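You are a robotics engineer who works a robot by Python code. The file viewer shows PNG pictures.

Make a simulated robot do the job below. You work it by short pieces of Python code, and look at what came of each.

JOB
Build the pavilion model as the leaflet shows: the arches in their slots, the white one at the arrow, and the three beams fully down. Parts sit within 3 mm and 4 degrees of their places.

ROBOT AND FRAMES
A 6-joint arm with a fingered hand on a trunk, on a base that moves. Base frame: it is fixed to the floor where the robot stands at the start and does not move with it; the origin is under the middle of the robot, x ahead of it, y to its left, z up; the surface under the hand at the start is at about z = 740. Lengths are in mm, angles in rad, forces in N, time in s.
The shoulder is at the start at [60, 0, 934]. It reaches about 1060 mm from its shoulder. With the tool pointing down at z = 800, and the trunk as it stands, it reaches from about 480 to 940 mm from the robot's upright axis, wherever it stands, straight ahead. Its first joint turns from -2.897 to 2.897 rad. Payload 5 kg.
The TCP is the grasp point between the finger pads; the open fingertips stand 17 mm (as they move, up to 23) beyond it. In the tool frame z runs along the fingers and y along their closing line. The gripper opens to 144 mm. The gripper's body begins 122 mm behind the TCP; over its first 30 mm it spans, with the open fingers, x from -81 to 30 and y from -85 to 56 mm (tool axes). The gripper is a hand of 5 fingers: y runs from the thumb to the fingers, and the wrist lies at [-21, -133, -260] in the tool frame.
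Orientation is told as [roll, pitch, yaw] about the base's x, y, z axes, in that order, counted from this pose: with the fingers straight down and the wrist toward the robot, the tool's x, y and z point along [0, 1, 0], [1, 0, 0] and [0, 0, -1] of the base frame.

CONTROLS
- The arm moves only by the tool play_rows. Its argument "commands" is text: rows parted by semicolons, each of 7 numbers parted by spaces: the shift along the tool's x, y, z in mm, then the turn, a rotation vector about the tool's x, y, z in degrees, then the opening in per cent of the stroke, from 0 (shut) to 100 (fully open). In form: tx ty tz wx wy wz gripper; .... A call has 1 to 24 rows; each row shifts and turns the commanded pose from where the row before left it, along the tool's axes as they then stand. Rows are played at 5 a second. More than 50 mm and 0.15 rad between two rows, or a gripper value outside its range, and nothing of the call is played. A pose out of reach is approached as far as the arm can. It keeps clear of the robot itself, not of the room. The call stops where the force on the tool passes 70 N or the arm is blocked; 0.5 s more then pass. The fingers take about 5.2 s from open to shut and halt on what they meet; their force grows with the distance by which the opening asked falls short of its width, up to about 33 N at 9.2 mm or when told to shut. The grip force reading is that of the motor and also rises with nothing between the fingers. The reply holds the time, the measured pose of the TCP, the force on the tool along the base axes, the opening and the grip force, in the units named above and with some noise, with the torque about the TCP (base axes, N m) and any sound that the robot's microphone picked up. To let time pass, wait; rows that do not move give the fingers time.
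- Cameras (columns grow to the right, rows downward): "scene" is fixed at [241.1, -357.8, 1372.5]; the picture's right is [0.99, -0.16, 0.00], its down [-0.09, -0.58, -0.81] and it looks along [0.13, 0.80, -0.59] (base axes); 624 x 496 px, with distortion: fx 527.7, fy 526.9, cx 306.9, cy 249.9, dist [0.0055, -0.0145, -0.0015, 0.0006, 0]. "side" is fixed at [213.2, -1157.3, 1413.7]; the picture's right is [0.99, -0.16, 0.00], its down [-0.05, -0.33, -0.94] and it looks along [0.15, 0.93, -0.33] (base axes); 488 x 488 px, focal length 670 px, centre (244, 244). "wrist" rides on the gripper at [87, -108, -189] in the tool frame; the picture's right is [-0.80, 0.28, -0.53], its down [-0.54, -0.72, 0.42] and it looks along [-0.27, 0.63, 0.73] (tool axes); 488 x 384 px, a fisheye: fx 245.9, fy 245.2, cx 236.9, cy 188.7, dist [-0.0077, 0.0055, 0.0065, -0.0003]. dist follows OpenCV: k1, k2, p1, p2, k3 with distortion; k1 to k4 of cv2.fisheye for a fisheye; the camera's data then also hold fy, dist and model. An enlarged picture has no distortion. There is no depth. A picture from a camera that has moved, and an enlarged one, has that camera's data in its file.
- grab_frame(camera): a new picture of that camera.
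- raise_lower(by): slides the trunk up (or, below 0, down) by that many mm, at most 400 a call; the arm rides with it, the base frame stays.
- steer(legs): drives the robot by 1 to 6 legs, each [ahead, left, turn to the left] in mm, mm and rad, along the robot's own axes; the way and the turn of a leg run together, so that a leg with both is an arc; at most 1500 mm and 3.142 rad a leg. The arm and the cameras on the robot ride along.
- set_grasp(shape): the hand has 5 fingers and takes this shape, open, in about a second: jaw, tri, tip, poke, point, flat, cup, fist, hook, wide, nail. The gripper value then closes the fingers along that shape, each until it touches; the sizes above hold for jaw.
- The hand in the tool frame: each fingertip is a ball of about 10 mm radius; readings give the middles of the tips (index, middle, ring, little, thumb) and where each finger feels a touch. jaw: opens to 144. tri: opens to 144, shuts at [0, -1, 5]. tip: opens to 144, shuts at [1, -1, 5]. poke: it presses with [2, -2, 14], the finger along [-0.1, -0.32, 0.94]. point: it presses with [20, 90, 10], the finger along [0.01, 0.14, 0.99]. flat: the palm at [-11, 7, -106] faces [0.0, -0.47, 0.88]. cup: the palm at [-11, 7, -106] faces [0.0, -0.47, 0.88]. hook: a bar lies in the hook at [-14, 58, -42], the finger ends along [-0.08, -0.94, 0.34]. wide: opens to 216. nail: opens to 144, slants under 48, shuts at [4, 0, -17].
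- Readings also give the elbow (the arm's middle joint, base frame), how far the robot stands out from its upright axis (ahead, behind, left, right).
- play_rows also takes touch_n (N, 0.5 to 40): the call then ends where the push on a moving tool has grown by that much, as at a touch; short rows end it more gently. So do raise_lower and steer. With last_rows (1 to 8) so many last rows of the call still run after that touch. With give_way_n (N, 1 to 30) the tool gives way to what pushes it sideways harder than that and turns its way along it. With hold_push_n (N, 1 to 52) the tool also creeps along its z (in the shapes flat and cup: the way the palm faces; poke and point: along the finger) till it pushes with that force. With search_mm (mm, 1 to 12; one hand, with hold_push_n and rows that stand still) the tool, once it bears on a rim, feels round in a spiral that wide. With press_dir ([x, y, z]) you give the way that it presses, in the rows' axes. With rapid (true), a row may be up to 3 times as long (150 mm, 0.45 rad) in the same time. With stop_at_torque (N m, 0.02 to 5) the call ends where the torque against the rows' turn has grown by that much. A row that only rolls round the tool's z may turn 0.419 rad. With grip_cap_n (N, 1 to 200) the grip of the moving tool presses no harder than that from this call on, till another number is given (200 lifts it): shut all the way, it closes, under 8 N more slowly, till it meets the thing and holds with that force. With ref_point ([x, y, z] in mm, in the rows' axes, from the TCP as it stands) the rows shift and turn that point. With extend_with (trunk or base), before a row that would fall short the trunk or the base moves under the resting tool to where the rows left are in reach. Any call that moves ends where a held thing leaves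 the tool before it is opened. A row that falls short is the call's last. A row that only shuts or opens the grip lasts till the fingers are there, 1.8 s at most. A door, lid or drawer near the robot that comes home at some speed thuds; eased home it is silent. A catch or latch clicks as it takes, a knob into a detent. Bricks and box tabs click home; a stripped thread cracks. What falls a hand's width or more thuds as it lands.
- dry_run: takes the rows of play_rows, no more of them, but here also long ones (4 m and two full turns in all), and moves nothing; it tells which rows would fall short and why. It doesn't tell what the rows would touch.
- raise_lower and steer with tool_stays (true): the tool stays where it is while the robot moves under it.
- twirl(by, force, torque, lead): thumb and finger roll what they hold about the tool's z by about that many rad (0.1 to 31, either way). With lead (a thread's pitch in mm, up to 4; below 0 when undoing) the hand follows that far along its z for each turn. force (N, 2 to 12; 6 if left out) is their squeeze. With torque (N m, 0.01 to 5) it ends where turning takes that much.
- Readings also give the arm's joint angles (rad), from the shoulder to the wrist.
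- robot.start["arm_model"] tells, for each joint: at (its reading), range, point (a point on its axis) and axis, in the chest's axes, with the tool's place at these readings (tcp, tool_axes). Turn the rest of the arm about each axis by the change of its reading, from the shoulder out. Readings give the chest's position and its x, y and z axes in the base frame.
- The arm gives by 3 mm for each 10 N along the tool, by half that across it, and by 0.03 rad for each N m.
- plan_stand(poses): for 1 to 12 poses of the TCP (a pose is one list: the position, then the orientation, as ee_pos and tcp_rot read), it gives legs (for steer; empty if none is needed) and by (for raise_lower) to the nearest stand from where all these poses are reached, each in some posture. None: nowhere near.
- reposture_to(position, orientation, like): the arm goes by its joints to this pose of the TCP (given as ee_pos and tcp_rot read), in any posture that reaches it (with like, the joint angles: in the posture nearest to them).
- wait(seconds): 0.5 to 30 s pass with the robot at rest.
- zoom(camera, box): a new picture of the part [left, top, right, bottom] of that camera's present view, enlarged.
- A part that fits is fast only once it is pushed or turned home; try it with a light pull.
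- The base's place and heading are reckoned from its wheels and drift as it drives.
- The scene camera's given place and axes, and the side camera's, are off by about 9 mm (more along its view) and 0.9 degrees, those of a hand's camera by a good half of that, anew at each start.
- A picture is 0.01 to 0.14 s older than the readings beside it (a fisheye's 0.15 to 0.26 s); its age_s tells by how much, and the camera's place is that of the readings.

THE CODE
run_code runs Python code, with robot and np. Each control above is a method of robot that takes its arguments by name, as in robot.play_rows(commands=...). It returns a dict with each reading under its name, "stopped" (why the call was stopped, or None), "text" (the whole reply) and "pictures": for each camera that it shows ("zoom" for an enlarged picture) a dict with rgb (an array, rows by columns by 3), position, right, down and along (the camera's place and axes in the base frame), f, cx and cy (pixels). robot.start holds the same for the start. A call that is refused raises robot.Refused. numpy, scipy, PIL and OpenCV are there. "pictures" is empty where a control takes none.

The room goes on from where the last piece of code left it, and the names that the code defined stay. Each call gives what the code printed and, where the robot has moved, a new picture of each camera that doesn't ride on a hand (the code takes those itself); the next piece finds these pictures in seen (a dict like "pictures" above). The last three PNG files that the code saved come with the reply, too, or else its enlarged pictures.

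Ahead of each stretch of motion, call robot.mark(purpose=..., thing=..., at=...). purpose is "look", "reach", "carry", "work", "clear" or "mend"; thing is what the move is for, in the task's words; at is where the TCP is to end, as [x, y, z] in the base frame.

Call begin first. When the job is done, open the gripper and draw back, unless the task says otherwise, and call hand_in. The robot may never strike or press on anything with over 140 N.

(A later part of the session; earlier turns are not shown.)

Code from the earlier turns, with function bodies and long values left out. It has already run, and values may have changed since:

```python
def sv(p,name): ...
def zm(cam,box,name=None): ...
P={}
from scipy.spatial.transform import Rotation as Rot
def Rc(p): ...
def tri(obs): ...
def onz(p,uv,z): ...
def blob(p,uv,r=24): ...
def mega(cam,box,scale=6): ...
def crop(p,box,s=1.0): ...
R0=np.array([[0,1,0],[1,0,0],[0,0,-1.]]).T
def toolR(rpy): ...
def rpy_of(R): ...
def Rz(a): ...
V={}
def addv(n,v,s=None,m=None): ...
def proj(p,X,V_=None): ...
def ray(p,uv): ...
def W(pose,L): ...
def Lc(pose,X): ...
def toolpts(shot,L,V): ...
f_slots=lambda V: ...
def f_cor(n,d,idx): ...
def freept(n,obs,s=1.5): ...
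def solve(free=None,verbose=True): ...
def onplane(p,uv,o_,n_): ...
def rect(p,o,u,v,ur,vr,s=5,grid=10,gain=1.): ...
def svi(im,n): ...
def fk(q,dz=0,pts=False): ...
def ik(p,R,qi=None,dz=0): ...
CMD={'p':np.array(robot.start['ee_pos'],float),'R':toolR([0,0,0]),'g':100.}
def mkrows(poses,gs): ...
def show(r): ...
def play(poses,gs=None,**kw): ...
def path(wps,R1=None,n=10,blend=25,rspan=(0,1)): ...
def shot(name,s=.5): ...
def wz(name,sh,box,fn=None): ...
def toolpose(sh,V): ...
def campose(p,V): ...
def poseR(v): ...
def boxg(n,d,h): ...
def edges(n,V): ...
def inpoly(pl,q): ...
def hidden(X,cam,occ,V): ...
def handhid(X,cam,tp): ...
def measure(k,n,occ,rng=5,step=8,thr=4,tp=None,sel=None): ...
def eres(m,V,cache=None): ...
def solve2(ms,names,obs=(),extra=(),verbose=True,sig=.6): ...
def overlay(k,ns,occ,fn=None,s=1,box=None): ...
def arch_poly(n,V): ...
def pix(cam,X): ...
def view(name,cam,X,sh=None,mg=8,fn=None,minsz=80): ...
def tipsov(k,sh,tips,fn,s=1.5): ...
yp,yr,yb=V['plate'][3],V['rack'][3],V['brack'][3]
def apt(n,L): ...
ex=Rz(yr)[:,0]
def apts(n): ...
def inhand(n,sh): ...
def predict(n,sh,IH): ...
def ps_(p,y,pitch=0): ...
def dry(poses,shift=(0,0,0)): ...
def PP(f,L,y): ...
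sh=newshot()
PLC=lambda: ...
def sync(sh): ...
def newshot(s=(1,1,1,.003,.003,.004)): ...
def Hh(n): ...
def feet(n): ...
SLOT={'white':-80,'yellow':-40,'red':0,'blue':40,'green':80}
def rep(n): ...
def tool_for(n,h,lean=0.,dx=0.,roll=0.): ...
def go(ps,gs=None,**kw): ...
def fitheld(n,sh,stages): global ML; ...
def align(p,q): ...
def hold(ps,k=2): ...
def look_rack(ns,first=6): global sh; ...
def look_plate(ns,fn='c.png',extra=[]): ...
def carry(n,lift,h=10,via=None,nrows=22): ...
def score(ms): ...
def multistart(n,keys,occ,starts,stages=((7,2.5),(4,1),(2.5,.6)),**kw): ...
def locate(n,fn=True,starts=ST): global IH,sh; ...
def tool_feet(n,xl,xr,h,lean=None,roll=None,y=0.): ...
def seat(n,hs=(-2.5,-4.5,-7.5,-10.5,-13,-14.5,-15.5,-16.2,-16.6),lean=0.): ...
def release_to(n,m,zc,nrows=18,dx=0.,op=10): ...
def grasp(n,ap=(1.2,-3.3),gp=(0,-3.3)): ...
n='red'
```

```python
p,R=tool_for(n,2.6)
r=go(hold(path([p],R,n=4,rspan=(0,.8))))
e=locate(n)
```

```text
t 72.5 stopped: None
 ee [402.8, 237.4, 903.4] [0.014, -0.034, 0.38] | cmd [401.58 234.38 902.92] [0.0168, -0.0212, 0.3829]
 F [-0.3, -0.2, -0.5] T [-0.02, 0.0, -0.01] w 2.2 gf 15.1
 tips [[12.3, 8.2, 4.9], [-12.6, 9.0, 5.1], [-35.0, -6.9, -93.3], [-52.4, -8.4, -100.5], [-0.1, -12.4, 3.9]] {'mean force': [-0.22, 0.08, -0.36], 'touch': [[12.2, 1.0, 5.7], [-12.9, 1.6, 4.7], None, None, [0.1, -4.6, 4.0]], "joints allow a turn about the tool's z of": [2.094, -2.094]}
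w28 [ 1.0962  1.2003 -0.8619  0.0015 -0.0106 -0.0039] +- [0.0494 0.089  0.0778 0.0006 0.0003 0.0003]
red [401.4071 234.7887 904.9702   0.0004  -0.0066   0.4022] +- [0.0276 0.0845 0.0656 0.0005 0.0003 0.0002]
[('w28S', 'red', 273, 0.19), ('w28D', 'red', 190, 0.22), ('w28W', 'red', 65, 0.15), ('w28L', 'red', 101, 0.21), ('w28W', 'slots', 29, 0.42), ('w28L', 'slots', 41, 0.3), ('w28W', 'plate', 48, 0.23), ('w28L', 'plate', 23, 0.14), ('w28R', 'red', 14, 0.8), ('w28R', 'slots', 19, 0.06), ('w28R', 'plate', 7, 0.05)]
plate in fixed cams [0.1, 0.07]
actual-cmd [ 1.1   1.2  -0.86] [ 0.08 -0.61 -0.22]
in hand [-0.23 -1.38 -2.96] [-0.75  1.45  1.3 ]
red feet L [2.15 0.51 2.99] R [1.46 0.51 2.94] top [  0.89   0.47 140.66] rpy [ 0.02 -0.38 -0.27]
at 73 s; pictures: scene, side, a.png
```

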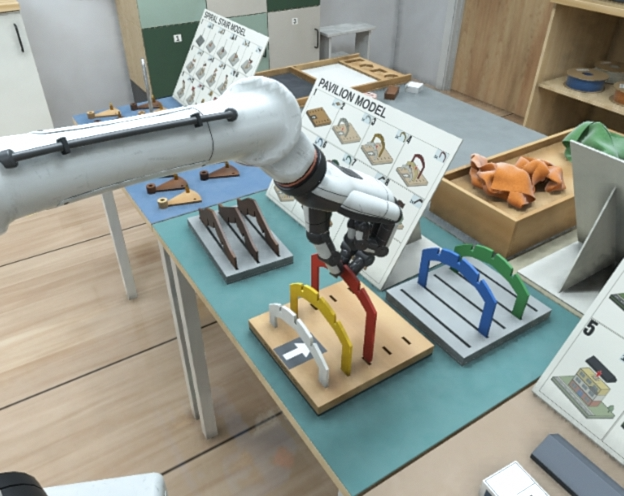

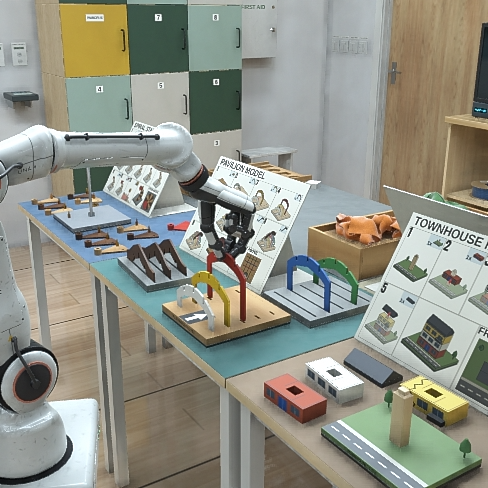

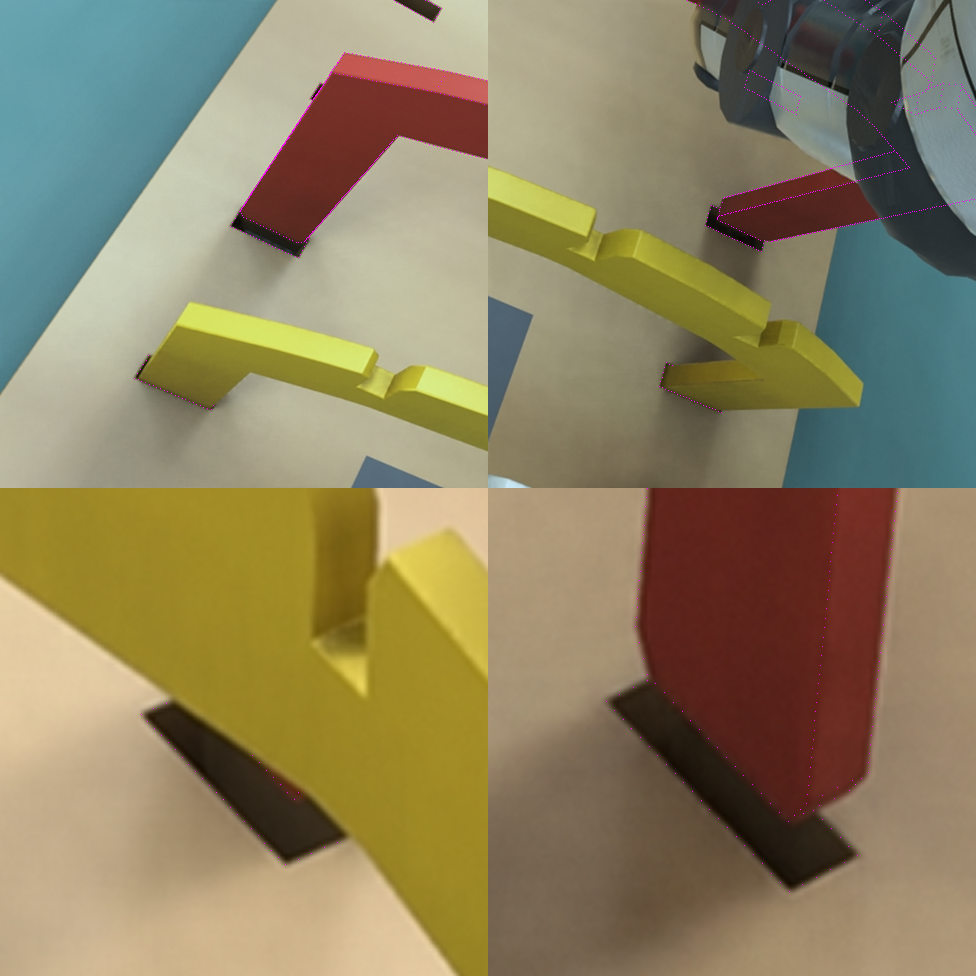

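```python
def enter(n,e):
    m=e.mean(0);Rp=Rz(V['plate'][3]);dy=-(e[1,0]-e[0,0])/146*.7;R=Rz(dy)@CMD['R']
    ps=[(CMD['p']+Rp@[-m[0]*u,-m[1]*u,h-m[2]],R) for u,h in ((.7,m[2]-.3),(1,min(m[2]-.6,1.8)),(1,.6),(1,-1),(1,-2.5),(1,-3.5))]
    r=go(hold(ps),touch_n=3)
    if r['stopped']: CMD['p']=np.array(r['ee_pos'])+[-.3,-.8,0]
    return r
r=enter(n,e);e=locate(n)
```

```text
t 74.3 stopped: None
 ee [401.1, 235.8, 895.0] [0.014, -0.034, 0.38] | cmd [401.22 234.4  895.59] [0.0142, -0.0316, 0.3824]
 F [-0.5, 0.9, -0.8] T [-0.01, 0.04, -0.02] w 2.2 gf 14.5
 tips [[12.3, 8.2, 4.9], [-12.6, 9.0, 5.1], [-35.0, -6.9, -93.3], [-52.4, -8.4, -100.5], [-0.1, -12.4, 3.9]] {'mean force': [0.03, 0.2, -0.38], 'touch': [[12.2, 1.5, 5.2], [-13.0, 1.8, 5.6], None, None, [0.1, -3.9, 3.8]], "joints allow a turn about the tool's z of": [2.094, -2.094]}
w29 [-0.1397  0.1843  0.1978 -0.0001 -0.0012 -0.0029] +- [0.0562 0.0946 0.0877 0.0006 0.0004 0.0003]
red [399.8936 233.7762 898.5757   0.0006  -0.0072   0.405 ] +- [0.0315 0.0878 0.0734 0.0006 0.0005 0.0002]
[('w29S', 'red', 254, 0.18), ('w29D', 'red', 184, 0.26), ('w29W', 'red', 65, 0.16), ('w29L', 'red', 93, 0.24), ('w29W', 'slots', 29, 0.44), ('w29L', 'slots', 37, 0.62), ('w29W', 'plate', 48, 0.28), ('w29L', 'plate', 23, 0.14), ('w29R', 'red', 2, 0.12), ('w29R', 'slots', 16, 0.17), ('w29R', 'plate', 6, 0.09)]
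plate in fixed cams [0.18, 0.07]
actual-cmd [-0.14  0.18  0.2 ] [-0.01 -0.07 -0.17]
in hand [-0.27 -1.31 -2.84] [-0.7   1.47  1.44]
red feet L [ 0.24  0.22 -3.38] R [-0.04  0.22 -3.47] top [ -0.9    0.14 134.26] rpy [ 0.03 -0.42 -0.11]
at 74 s; pictures: scene, side, a.png
```

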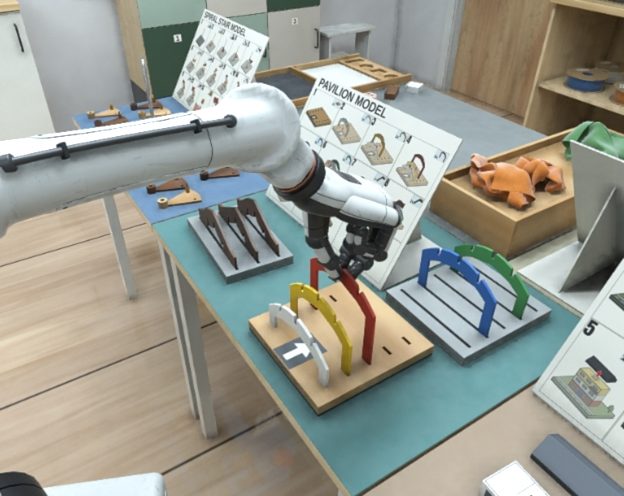

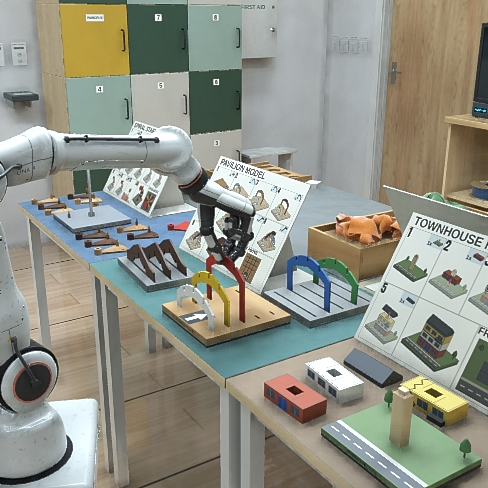

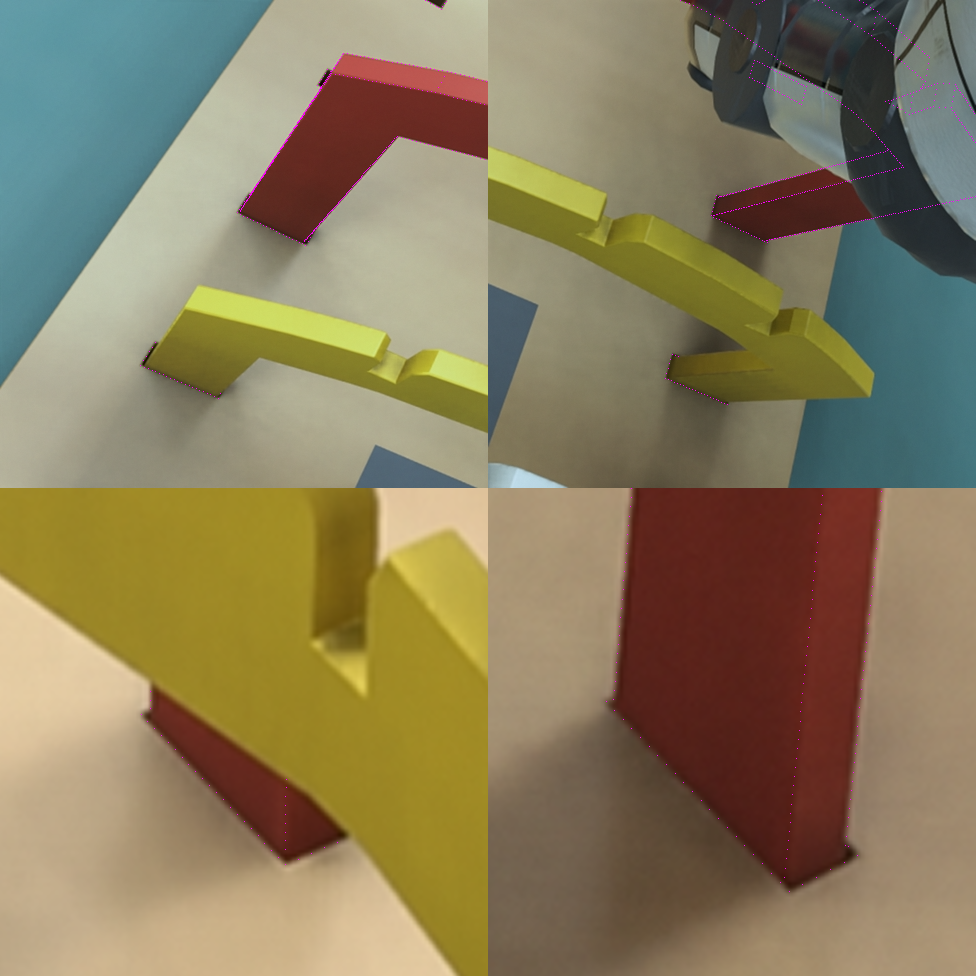

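```python
def seat(n,hs=(-5,-8,-11,-13.5,-15,-15.9,-16.4),tx=0.):
    top=Lc(V['plate'],V[n][:3])[0]-[SLOT[n],0,0];h0=top[2]-Hh(n);Rp=Rz(V['plate'][3])
    ps=[(CMD['p']+Rp@[(tx-top[0])*min(1,(i+1)/3),-top[1]*min(1,(i+1)/3),h-h0],CMD['R']) for i,h in enumerate(hs)]
    r=go(hold(ps,1),touch_n=4)
    if r['stopped']: CMD['p']=np.array(r['ee_pos'])+[-.3,-.8,0]
    return r
r=seat(n);e=locate(n,fn=False)
if e[:,2].max()<-15:
    r=release_to('red','blue',925,nrows=15)
    look_plate(['white','yellow','red'])
    look_rack(['blue','green'])
```

```text
t 76.1 stopped: None
 ee [401.8, 237.1, 882.8] [0.014, -0.035, 0.378] | cmd [401.96 234.81 882.82] [0.0136, -0.0327, 0.3795]
 F [-0.2, 0.7, 0.4] T [0.0, 0.03, 0.0] w 2.0 gf 15.1
 tips [[12.3, 8.2, 4.9], [-12.0, 8.9, 5.3], [-35.0, -6.9, -93.3], [-52.4, -8.4, -100.5], [-0.1, -12.4, 3.9]] {'touch': [[12.2, 0.8, 4.9], [-12.7, 1.3, 5.2], None, None, [0.7, -3.3, 4.7]], "joints allow a turn about the tool's z of": [2.094, -2.094]}
w30 [-0.0161  0.1132  0.7863  0.0003 -0.0007 -0.0015] +- [0.0566 0.0919 0.0827 0.0007 0.0004 0.0003]
red [400.7228 234.4346 886.4865  -0.0008   0.0004   0.4098] +- [0.0325 0.0819 0.0701 0.0006 0.0005 0.0002]
[('w30S', 'red', 228, 0.18), ('w30D', 'red', 165, 0.25), ('w30W', 'red', 61, 0.11), ('w30L', 'red', 93, 0.23), ('w30W', 'slots', 33, 0.41), ('w30L', 'slots', 40, 0.31), ('w30W', 'plate', 48, 0.16), ('w30L', 'plate', 23, 0.15), ('w30R', 'slots', 17, 0.1), ('w30R', 'plate', 5, 0.02)]
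plate in fixed cams [0.19, 0.07]
actual-cmd [-0.02  0.11  0.79] [ 0.02 -0.04 -0.08]
in hand [ 0.04 -1.22 -2.93] [-0.77  1.96  1.79]
red feet L [ -0.14   0.31 -15.57] R [  0.27   0.31 -15.46] top [  0.12   0.41 122.17] rpy [-0.04  0.02  0.16]
t 77.6 stopped: None
 ee [400.7, 236.3, 882.0] [0.016, -0.032, 0.382] | cmd [401.95 234.92 883.6 ] [0.0137, -0.0334, 0.378]
 F [0.0, -1.0, 0.2] T [-0.02, -0.06, 0.0] w 15.7 gf 0.2
 tips [[13.0, 17.1, 5.2], [-12.0, 17.0, 5.3], [-35.1, -10.4, -81.1], [-52.1, -11.3, -92.5], [0.4, -19.0, 3.8]] {'mean force': [-0.03, 0.08, 0.58], "joints allow a turn about the tool's z of": [2.094, -2.094]}
t 81.6 stopped: None
 ee [601.4, 263.6, 899.7] [-0.001, 0.004, 0.396] | cmd [602.04 263.49 900.57] [0.0, 0.0, 0.3943]
 F [-0.1, 0.3, 0.4] T [-0.02, -0.01, -0.01] w 16.4 gf 0.0
 tips [[13.0, 17.1, 5.2], [-12.0, 17.0, 5.3], [-34.4, -10.2, -78.7], [-51.0, -12.0, -87.8], [0.4, -19.0, 3.8]] {'mean force': [0.28, 0.45, -0.1], "joints allow a turn about the tool's z of": [1.396, -1.222]}
[('L31S', 'white', 175, 0.23), ('L31S', 'yellow', 210, 0.15), ('L31S', 'red', 217, 0.19), ('L31D', 'white', 109, 0.23), ('L31D', 'yellow', 116, 0.17), ('L31D', 'red', 150, 0.24), ('L31S', 'plate', 162, 0.05)]
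white feet L [  0.11  -0.16 -15.47] R [  0.23  -0.16 -15.83] top [-0.04 -0.39 74.04] rpy [ 0.14 -0.14  0.05]
yellow feet L [  0.07  -0.18 -15.74] R [  0.05  -0.18 -15.52] top [ 0.07 -0.01 98.06] rpy [-0.09  0.01 -0.01]
red feet L [ -0.09   0.44 -15.6 ] R [  0.17   0.44 -15.58] top [  0.05   0.45 122.1 ] rpy [-0.01  0.    0.1 ]
[('w32S', 'blue', 233, 0.15), ('w32S', 'green', 150, 0.12), ('w32S', 'rack', 112, 0.13), ('w32D', 'blue', 158, 0.17), ('w32D', 'green', 112, 0.14), ('w32D', 'rack', 88, 0.05), ('w32W', 'blue', 75, 0.11), ('w32W', 'green', 44, 0.12), ('w32W', 'rack', 70, 0.05)]
blue [[-42.68   0.02 111.08]] [ 0.01 -1.24 -0.02]
green [[43.38  0.08 87.06]] [-0.09  1.9  -0.03]
actual-cmd [-0.39 -0.82 -1.24] [-0.17  0.08  0.02]
tcp in rack [[-43.44  -0.55 139.04]]
at 82 s; pictures: scene, side, c.png, a.png, b.png
```

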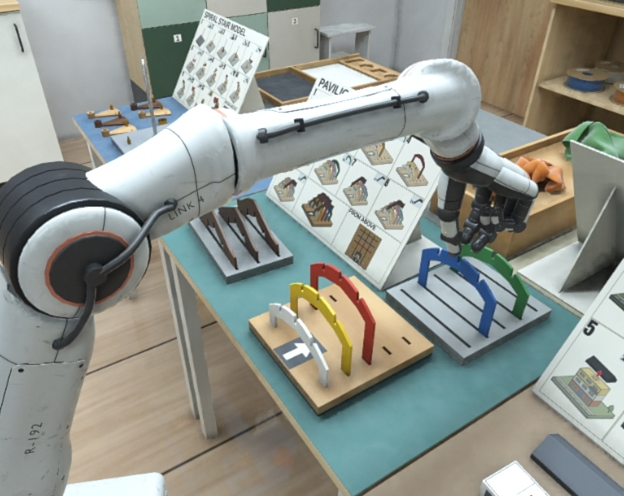

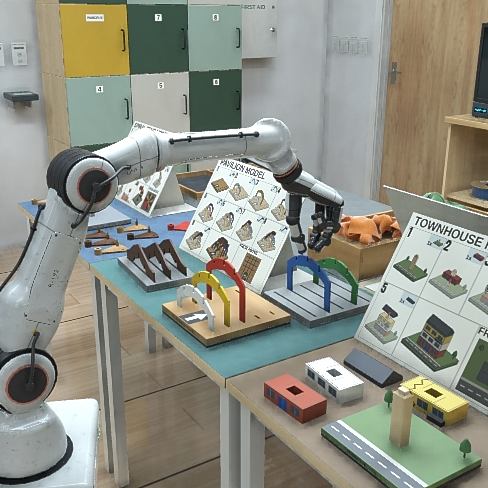

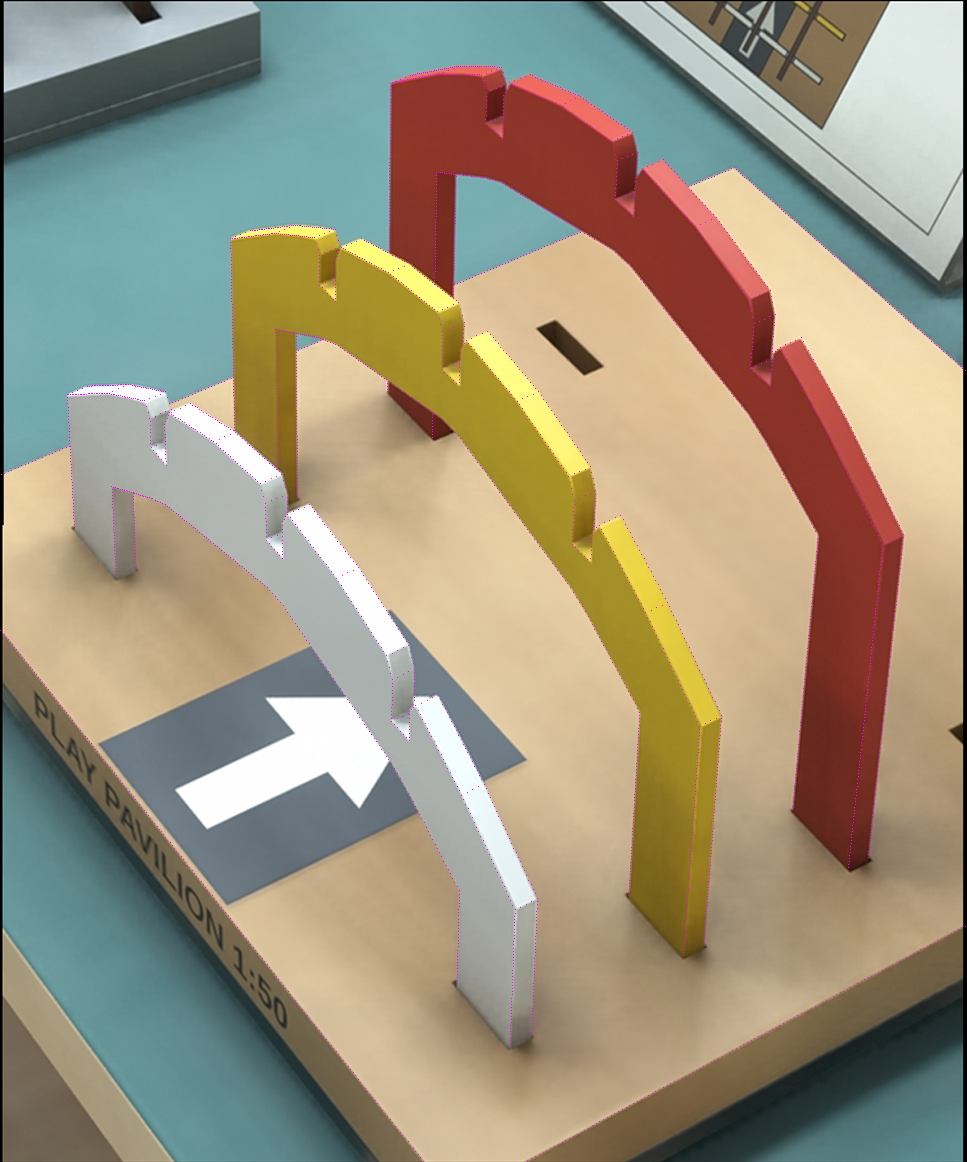

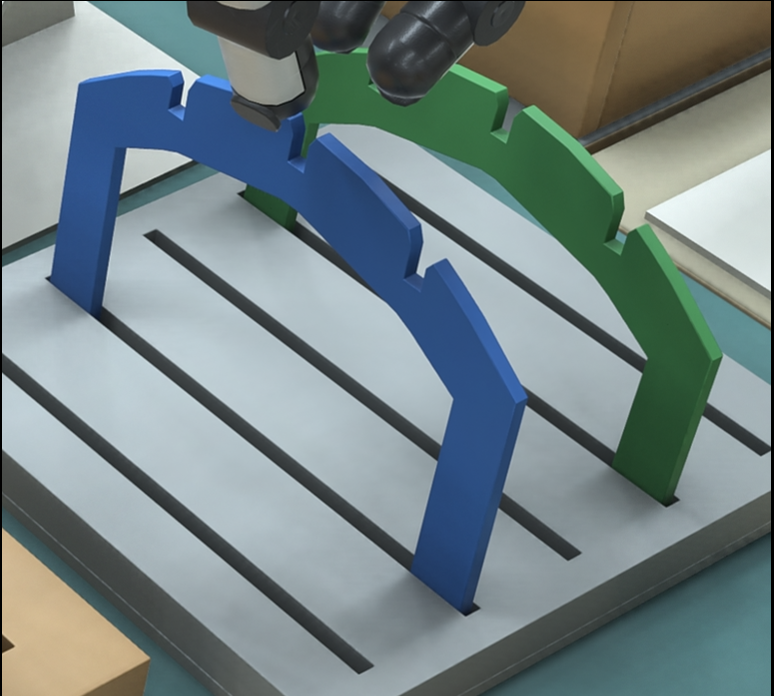

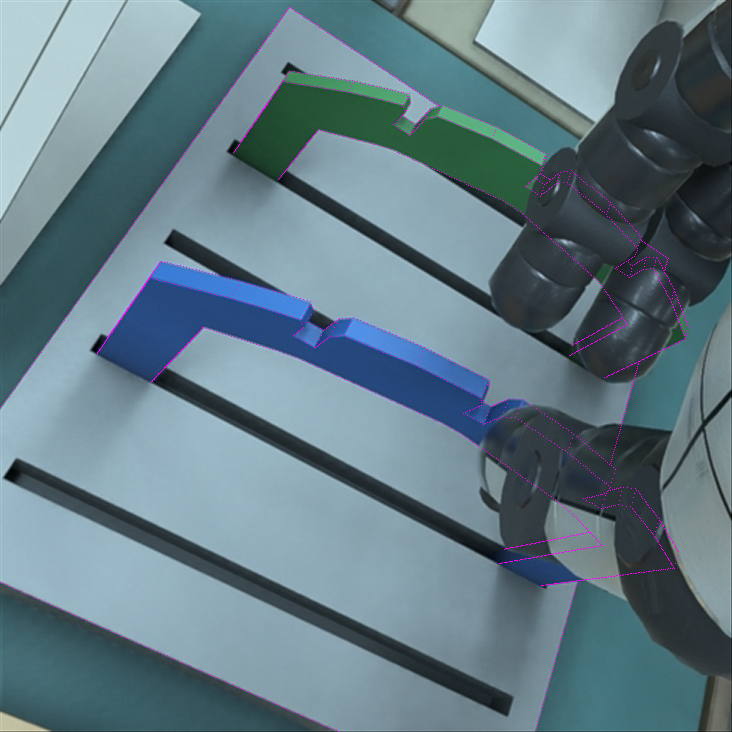

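```python
n='blue'
r=grasp(n,ap=(0.8,-2.8),gp=(2.5,-3.0))
look_rack(['blue','green'],first=9)
view('hS','scene',toolpts(sh,[[0,-45,-50],[0,50,20]],V));view('hD','side',toolpts(sh,[[0,-45,-50],[0,50,20]],V));view('hW','wrist',toolpts(sh,[[10,-40,-40],[0,10,10]],V),sh)
for k,f in (('hS','a.png'),('hD','b.png'),('hW','c.png')): svi((255*(P[k]['rgb']/255.)**.6).astype(np.uint8),f)
```

```text
t 83.8 stopped: None
 ee [601.5, 267.7, 869.2] [-0.001, 0.004, 0.396] | cmd [602.92 263.83 868.59] [-0.0, 0.0, 0.3892]
 F [0.5, -0.1, -0.5] T [-0.01, -0.02, -0.01] w 16.4 gf 0.0
 tips [[13.0, 17.1, 5.2], [-12.0, 17.0, 5.3], [-34.4, -10.2, -78.7], [-51.0, -12.0, -87.8], [0.4, -19.0, 3.8]] {"joints allow a turn about the tool's z of": [1.396, -1.396]}
t 86.0 stopped: None
 ee [603.8, 268.2, 868.5] [-0.001, 0.002, 0.396] | cmd [604.5  264.48 868.43] [-0.0, 0.0, 0.3892]
 F [-0.1, -0.7, 0.7] T [0.04, -0.02, 0.02] w 3.4 gf 15.4
 tips [[12.1, 8.4, 4.7], [-11.8, 9.0, 5.8], [-36.6, -7.7, -92.0], [-52.1, -7.8, -100.0], [0.5, -13.4, 3.2]] {'mean force': [-0.06, -0.39, 0.17], 'touch': [[12.4, 2.2, 4.6], [-11.9, 1.1, 4.8], None, None, [-0.3, -3.1, 3.4]], "joints allow a turn about the tool's z of": [1.396, -1.396]}
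[('w33S', 'blue', 206, 0.15), ('w33S', 'green', 122, 0.1), ('w33S', 'rack', 106, 0.15), ('w33D', 'blue', 141, 0.16), ('w33D', 'green', 104, 0.12), ('w33D', 'rack', 87, 0.04), ('w33W', 'blue', 69, 0.1), ('w33W', 'green', 44, 0.11), ('w33W', 'rack', 62, 0.06)]
blue [[-41.75   0.12 112.16]] [ 0.35 -0.92 -0.24]
green [[43.36  0.08 87.08]] [-0.09  1.89 -0.02]
actual-cmd [-0.93  1.28  0.05] [-0.17  0.06  0.33]
tcp in rack [[-40.48   1.56 108.19]]
at 86 s; pictures: scene, side, a.png, b.png, c.png
```

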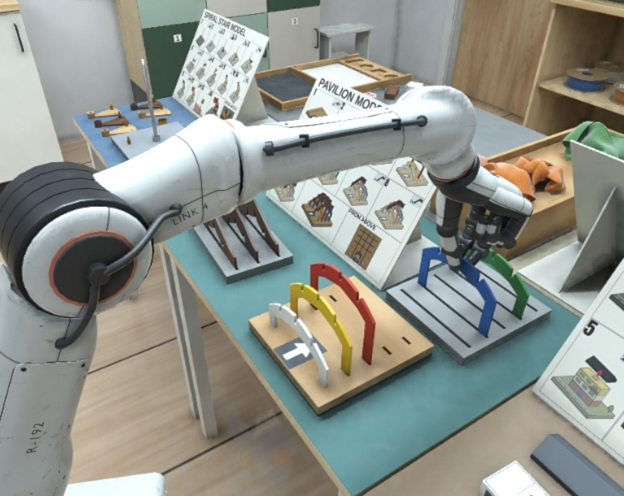

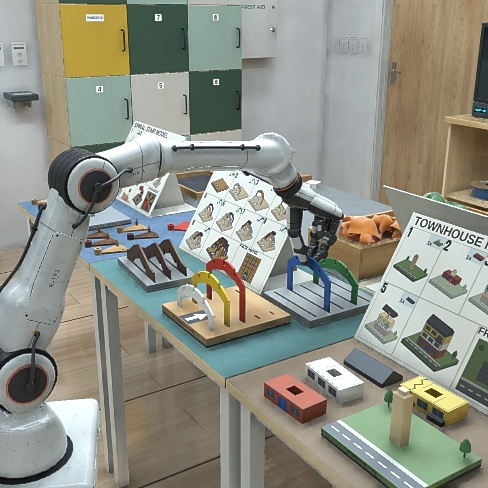

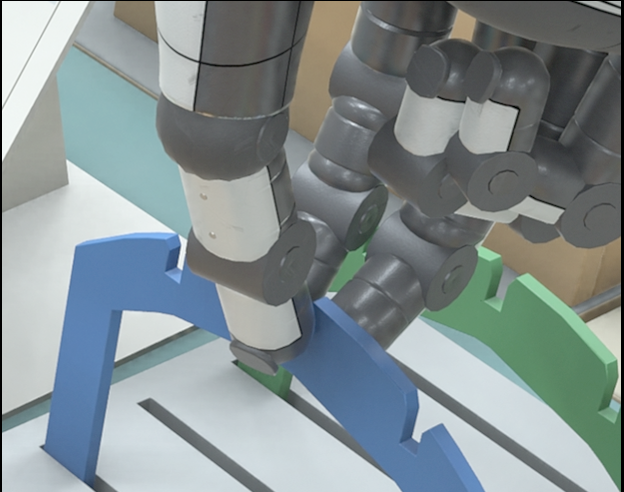

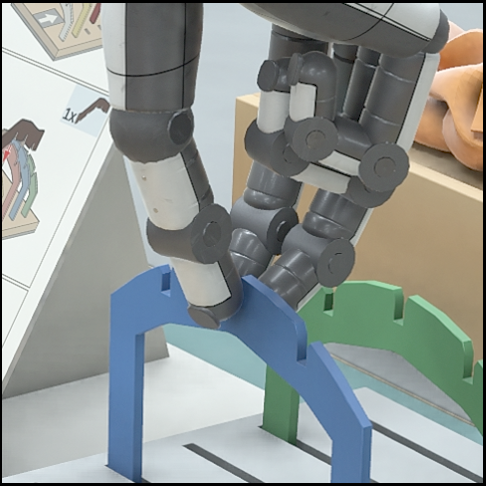

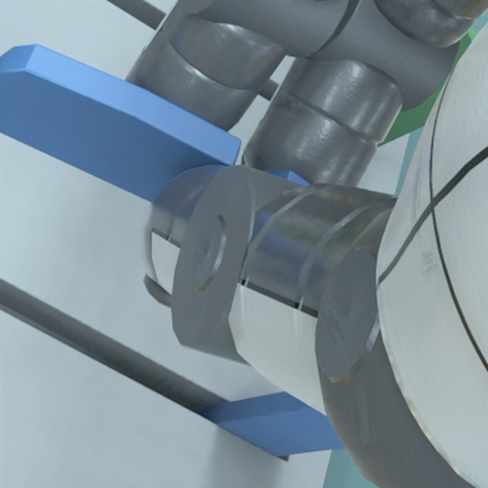

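```python
t1,R1=toolpose(sh,V)
X,e_=tri([(P['hS'],(290,262)),(P['hD'],(211,234))]);HUB0=R1.T@(X-t1);print(HUB0,e_)
X,e_=tri([(P['hW'],(211,256)),(P['hD'],(166,230)),(P['hS'],(211,237))]);HUB1=R1.T@(X-t1);print(HUB1,e_)
X,e_=tri([(P['hS'],(270,142)),(P['hD'],(181,128))]);print(R1.T@(X-t1),e_)
print(inhand(n,sh)[0])
IH=(inhand(n,sh)[0],R0.T@Rot.from_euler('xyz',[0.3,1.5,0],degrees=True).as_matrix())
def carry(n,lift,h=10,via=None,nrows=22,dx=0):
    robot.mark(purpose='carry',thing=n+' arch',at=tool_for(n,-15.6)[0].tolist())
    p0=CMD['p'].copy();r=go(path([p0+0.3*ex+[0,0,18]],n=4),touch_n=6)
    if r['stopped']: raise RuntimeError('touch')
    p,R=tool_for(n,h,dx=dx);up=p0+[0,0,lift];ov=W(V['rack'],via)[0];ov[2]=up[2]
    return go(hold(path([up,ov,np.r_[p[:2],min(p[2]+40,max(up[2],p[2]+15))],p],R,n=nrows,blend=38,rspan=(.2,.9)),3))
r=carry(n,55,h=9,via=[-120,5,0],nrows=14)
e=locate(n)
```

```text
[-10.89 -22.37 -26.41] [np.float64(0.20839472551510058), np.float64(0.20839472551525123)]
[ 11.27 -27.1  -22.6 ] [np.float64(0.7704093250880795), np.float64(0.6179867624741162), np.float64(0.357957935948485)]
[-13.8  -41.77 -72.69] [np.float64(0.8938899357633665), np.float64(0.8938899357631553)]
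[-1.46 -1.28 -3.97]
t 87.3 stopped: None
 ee [605.8, 267.3, 886.2] [-0.001, 0.004, 0.396] | cmd [603.84 265.88 886.48] [-0.0024, 0.0022, 0.395]
 F [-0.6, 0.4, -1.2] T [-0.04, 0.04, 0.0] w 3.7 gf 15.3
 tips [[12.1, 8.4, 4.7], [-13.7, 9.6, 4.7], [-34.8, -6.4, -93.2], [-53.3, -8.4, -100.4], [0.5, -13.4, 3.2]] {'touch': [[12.2, 2.4, 5.3], [-13.1, 1.9, 5.5], None, None, [0.2, -3.4, 2.9]], "joints allow a turn about the tool's z of": [1.396, -1.222]}
t 90.8 stopped: None
 ee [437.0, 252.9, 895.1] [-0.001, -0.022, 0.409] | cmd [438.2  251.7  895.06] [-0.0052, -0.0262, 0.4071]
 F [-0.5, -0.1, 0.1] T [-0.01, -0.03, -0.01] w 2.7 gf 15.4
 tips [[12.1, 9.9, 5.2], [-13.7, 9.6, 4.7], [-34.8, -6.4, -93.2], [-53.3, -8.4, -100.4], [-1.7, -11.6, 3.6]] {'mean force': [0.45, -0.04, -0.24], 'touch': [[12.6, 2.7, 5.1], [-13.0, 0.4, 4.7], None, None, [0.1, -2.8, 4.1]], "joints allow a turn about the tool's z of": [1.92, -2.094]}
w34 [0.3286 0.6448 0.5731 0.0005 0.0077 0.0001] +- [0.0605 0.0901 0.0935 0.0006 0.0004 0.0004]
blue [438.1038 250.5229 899.7902   0.0016  -0.0017   0.3852] +- [0.032  0.0793 0.0589 0.0005 0.0004 0.0002]
[('w34S', 'blue', 240, 0.2), ('w34D', 'blue', 171, 0.18), ('w34W', 'blue', 59, 0.12), ('w34L', 'blue', 94, 0.21), ('w34W', 'slots', 40, 0.31), ('w34L', 'slots', 52, 0.44), ('w34W', 'plate', 34, 0.29), ('w34L', 'plate', 32, 0.17), ('w34R', 'blue', 3, 0.41), ('w34R', 'slots', 4, 0.53), ('w34R', 'plate', 4, 0.24)]
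plate in fixed cams [0.35, 0.09]
actual-cmd [0.33 0.64 0.57] [0.03 0.44 0.01]
in hand [-1.51 -1.04 -4.17] [ 0.17  1.01 -1.25]
blue feet L [2.63 0.57 9.9 ] R [-0.54  0.61  9.67] top [  0.82   0.39 135.48] rpy [ 0.09 -0.1  -1.24]
at 91 s; pictures: scene, side, a.png
```

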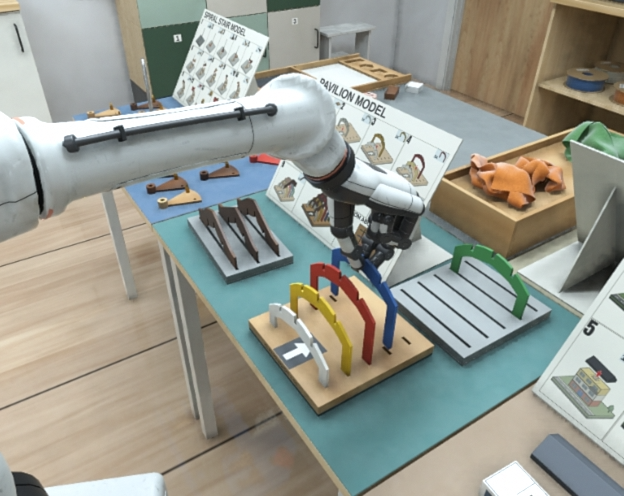

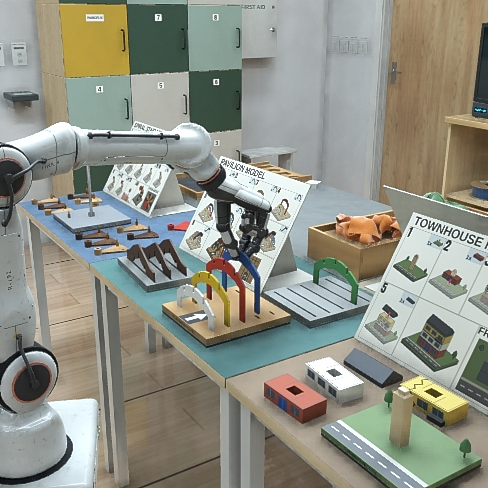

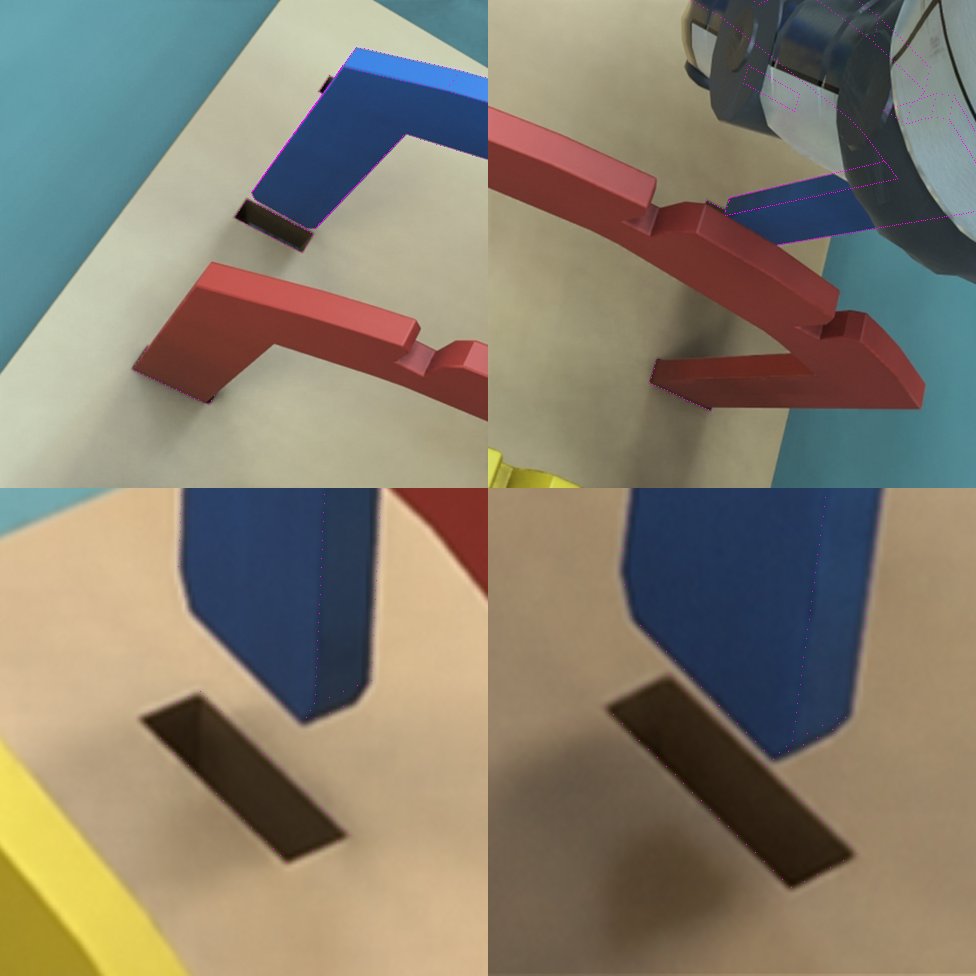

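```python
p,R=tool_for(n,2.8,lean=V[n][4],roll=V[n][3])
r=go(hold(path([p],R,n=4,rspan=(0,.8))))
e=locate(n)
if abs(e[0,0]-e[1,0])<1.6 and abs(e[:,:2]).max()<3 and e[:,2].min()>1.2:
    r=enter(n,e);e=locate(n)
```

```text
t 92.1 stopped: None
 ee [436.9, 251.3, 889.5] [-0.003, -0.026, 0.431] | cmd [437.77 251.4  888.65] [-0.0017, -0.0193, 0.4288]
 F [0.3, -0.2, -0.4] T [-0.01, 0.03, 0.01] w 1.7 gf 14.7
 tips [[13.4, 9.2, 6.3], [-13.7, 9.6, 4.7], [-34.8, -6.4, -93.2], [-53.3, -8.4, -100.4], [-1.7, -11.6, 3.6]] {'mean force': [0.32, 0.13, -0.43], 'touch': [[12.8, 1.5, 4.8], [-13.4, 0.4, 5.7], None, None, [0.3, -2.3, 4.1]], "joints allow a turn about the tool's z of": [2.094, -2.094]}
w35 [-0.0443 -0.6463  0.2628  0.0005 -0.0093  0.0006] +- [0.067  0.0966 0.0879 0.0007 0.0005 0.0004]
blue [437.4576 249.0272 892.5889  -0.0167   0.       0.4151] +- [0.0351 0.0852 0.0672 0.0006 0.0004 0.0002]
[('w35S', 'blue', 248, 0.19), ('w35D', 'blue', 169, 0.23), ('w35W', 'blue', 52, 0.14), ('w35L', 'blue', 80, 0.22), ('w35W', 'slots', 32, 0.18), ('w35L', 'slots', 31, 0.42), ('w35W', 'plate', 33, 0.23), ('w35L', 'plate', 32, 0.13), ('w35R', 'plate', 4, 0.3)]
plate in fixed cams [0.23, 0.08]
actual-cmd [-0.04 -0.65  0.26] [ 0.03 -0.53  0.04]
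in hand [-1.47 -0.86 -3.7 ] [-0.69  1.61 -0.82]
blue feet L [-0.94 -2.84  1.38] R [ 0.24 -2.81  3.82] top [ -0.36  -0.72 128.28] rpy [-0.96  0.    0.47]
t 94.0 stopped: None
 ee [436.5, 254.2, 881.1] [-0.003, -0.028, 0.422] | cmd [436.93 253.49 882.81] [-0.0052, -0.028, 0.4239]
 F [0.2, 0.7, -0.2] T [0.01, 0.0, 0.02] w 1.7 gf 15.2
 tips [[13.0, 8.8, 4.1], [-13.7, 9.6, 4.7], [-34.8, -6.4, -93.2], [-53.3, -8.4, -100.4], [-1.7, -11.6, 3.6]] {'mean force': [0.24, -0.19, -0.33], 'touch': [[13.5, 2.0, 5.6], [-12.7, 1.4, 5.2], None, None, [-0.1, -3.8, 3.8]], "joints allow a turn about the tool's z of": [2.094, -2.094]}
w36 [-0.2255  0.3802 -1.5886 -0.0001 -0.0002 -0.0026] +- [0.0662 0.1005 0.0876 0.0007 0.0005 0.0004]
blue [436.4057 252.1832 884.9083  -0.0178  -0.0003   0.4071] +- [0.0414 0.091  0.0788 0.0007 0.0006 0.0002]
[('w36S', 'blue', 225, 0.19), ('w36D', 'blue', 163, 0.22), ('w36W', 'blue', 50, 0.13), ('w36L', 'blue', 75, 0.24), ('w36W', 'slots', 36, 0.19), ('w36L', 'slots', 41, 0.14), ('w36W', 'plate', 31, 0.22), ('w36L', 'plate', 30, 0.19), ('w36R', 'plate', 5, 0.14)]
plate in fixed cams [0.21, 0.09]
actual-cmd [-0.23  0.38 -1.59] [-0.01 -0.01 -0.15]
in hand [-1.43 -0.86 -3.71] [-0.73  1.6  -0.8 ]
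blue feet L [-0.05  0.34 -6.37] R [-0.04  0.37 -3.78] top [ -0.08   2.59 120.6 ] rpy [-1.02 -0.02  0.01]
at 94 s; pictures: scene, side, a.png
```

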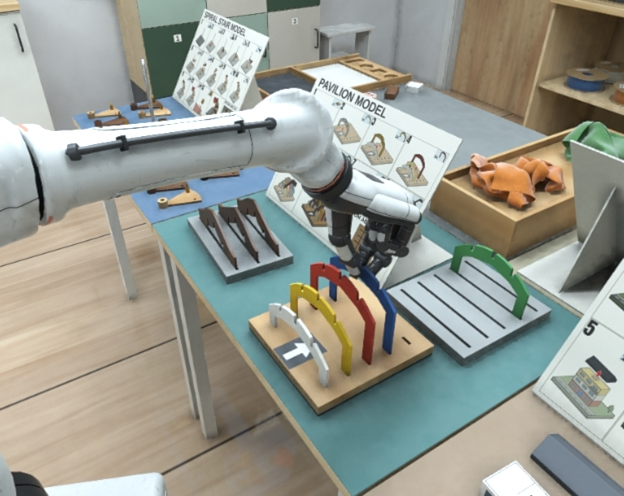

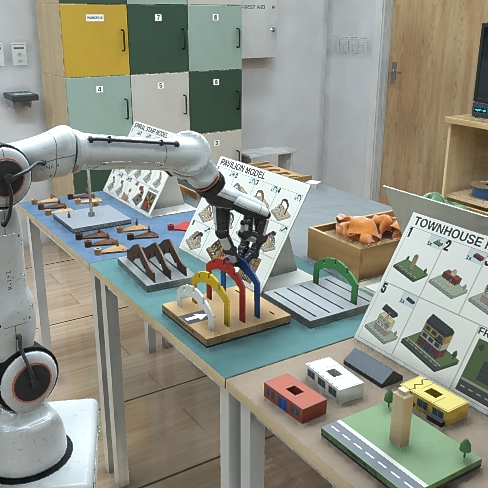

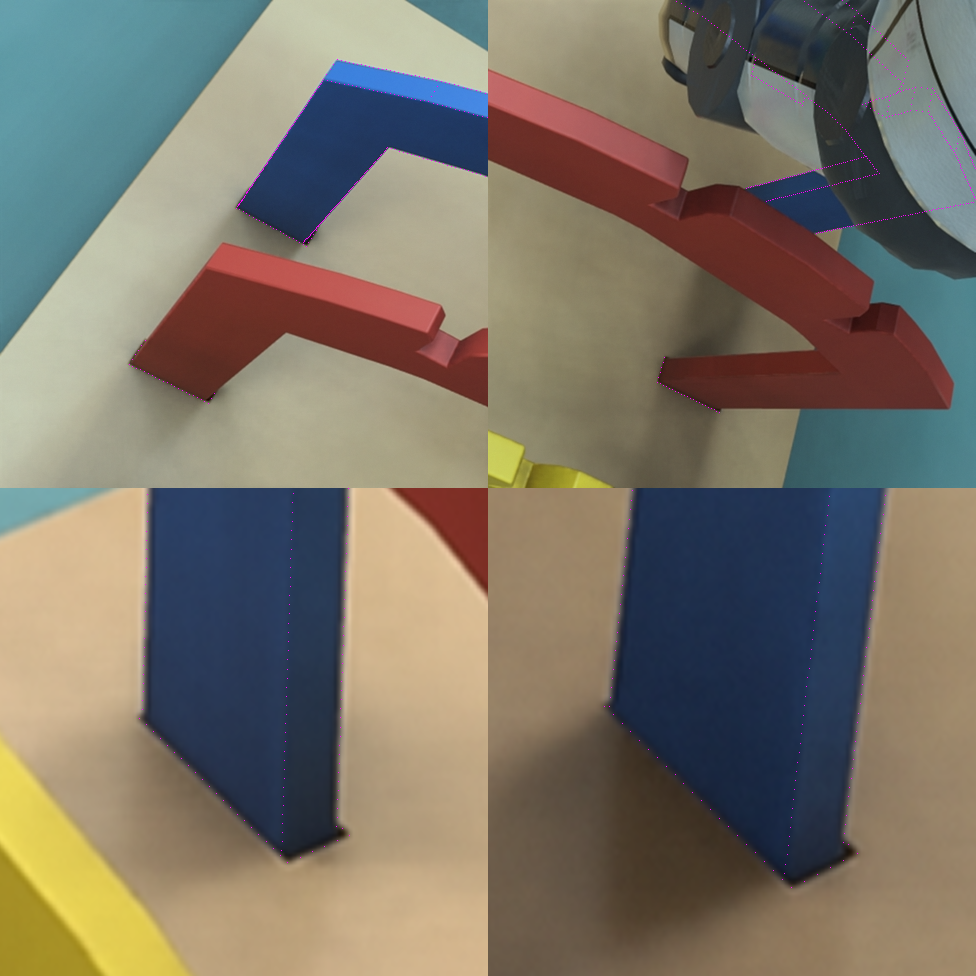

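```python
def seat(n,hs=(-7,-9.5,-12,-14,-15.2,-15.9,-16.3),tx=0.):
    top=Lc(V['plate'],V[n][:3])[0]-[SLOT[n],0,0];h0=top[2]-Hh(n);Rp=Rz(V['plate'][3]);ro=V[n][3] if abs(V[n][3])>.006 else 0
    ps=[(CMD['p']+Rp@[(tx-top[0])*u,-top[1]*u,h-h0],Rot.from_rotvec(-Rp[:,0]*ro*u).as_matrix()@CMD['R']) for u,h in [(min(1,(i+1)/3),h) for i,h in enumerate(hs)]]
    r=go(hold(ps,1),touch_n=4)
    if r['stopped']: CMD['p']=np.array(r['ee_pos'])+[-.3,-.8,0]
    return r
r=seat(n,tx=.7);e=locate(n,fn=False);look_plate(['red','blue'])
```

```text
t 96.7 stopped: None
 ee [440.1, 252.4, 870.9] [0.016, -0.029, 0.421] | cmd [438.45 251.8  870.02] [0.0124, -0.0283, 0.4207]
 F [-0.8, 1.2, 1.5] T [0.01, 0.01, 0.03] w 1.8 gf 15.3
 tips [[12.0, 9.0, 4.8], [-13.7, 9.6, 4.7], [-34.8, -6.4, -93.2], [-53.3, -8.4, -100.4], [-1.7, -11.6, 3.6]] {'touch': [[11.8, 1.8, 5.0], [-13.0, 0.8, 5.3], None, None, [0.5, -3.0, 4.5]], "joints allow a turn about the tool's z of": [2.094, -2.094]}
w37 [ 0.2416 -0.5077  0.6805 -0.0007  0.0072 -0.0004] +- [0.0635 0.0882 0.0751 0.0007 0.0006 0.0004]
blue [438.2905 249.5608 874.6663   0.0014   0.0045   0.4085] +- [0.043  0.0877 0.08   0.0007 0.0007 0.0002]
[('w37S', 'blue', 207, 0.17), ('w37D', 'blue', 151, 0.22), ('w37W', 'blue', 51, 0.12), ('w37L', 'blue', 73, 0.28), ('w37W', 'slots', 42, 0.21), ('w37L', 'slots', 49, 0.09), ('w37W', 'plate', 31, 0.18), ('w37L', 'plate', 29, 0.17), ('w37R', 'plate', 4, 0.1)]
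plate in fixed cams [0.21, 0.05]
actual-cmd [ 0.24 -0.51  0.68] [-0.04  0.41 -0.02]
in hand [-1.36 -0.98 -4.01] [-0.77  1.48 -0.7 ]
blue feet L [ -0.06  -0.38 -15.23] R [  0.16  -0.38 -15.44] top [  0.61  -0.56 110.35] rpy [0.08 0.26 0.09]
[('L38S', 'red', 225, 0.2), ('L38S', 'blue', 167, 0.19), ('L38D', 'red', 147, 0.23), ('L38D', 'blue', 120, 0.2), ('L38S', 'plate', 44, 0.14)]
red feet L [ -0.25   0.06 -15.34] R [ -0.12   0.06 -15.27] top [ -0.26   0.12 122.39] rpy [-0.02 -0.03  0.05]
blue feet L [ -0.32  -0.72 -15.01] R [ -0.18  -0.72 -15.18] top [  0.41  -0.86 110.6 ] rpy [0.06 0.3  0.05]
at 97 s; pictures: scene, side, c.png
```

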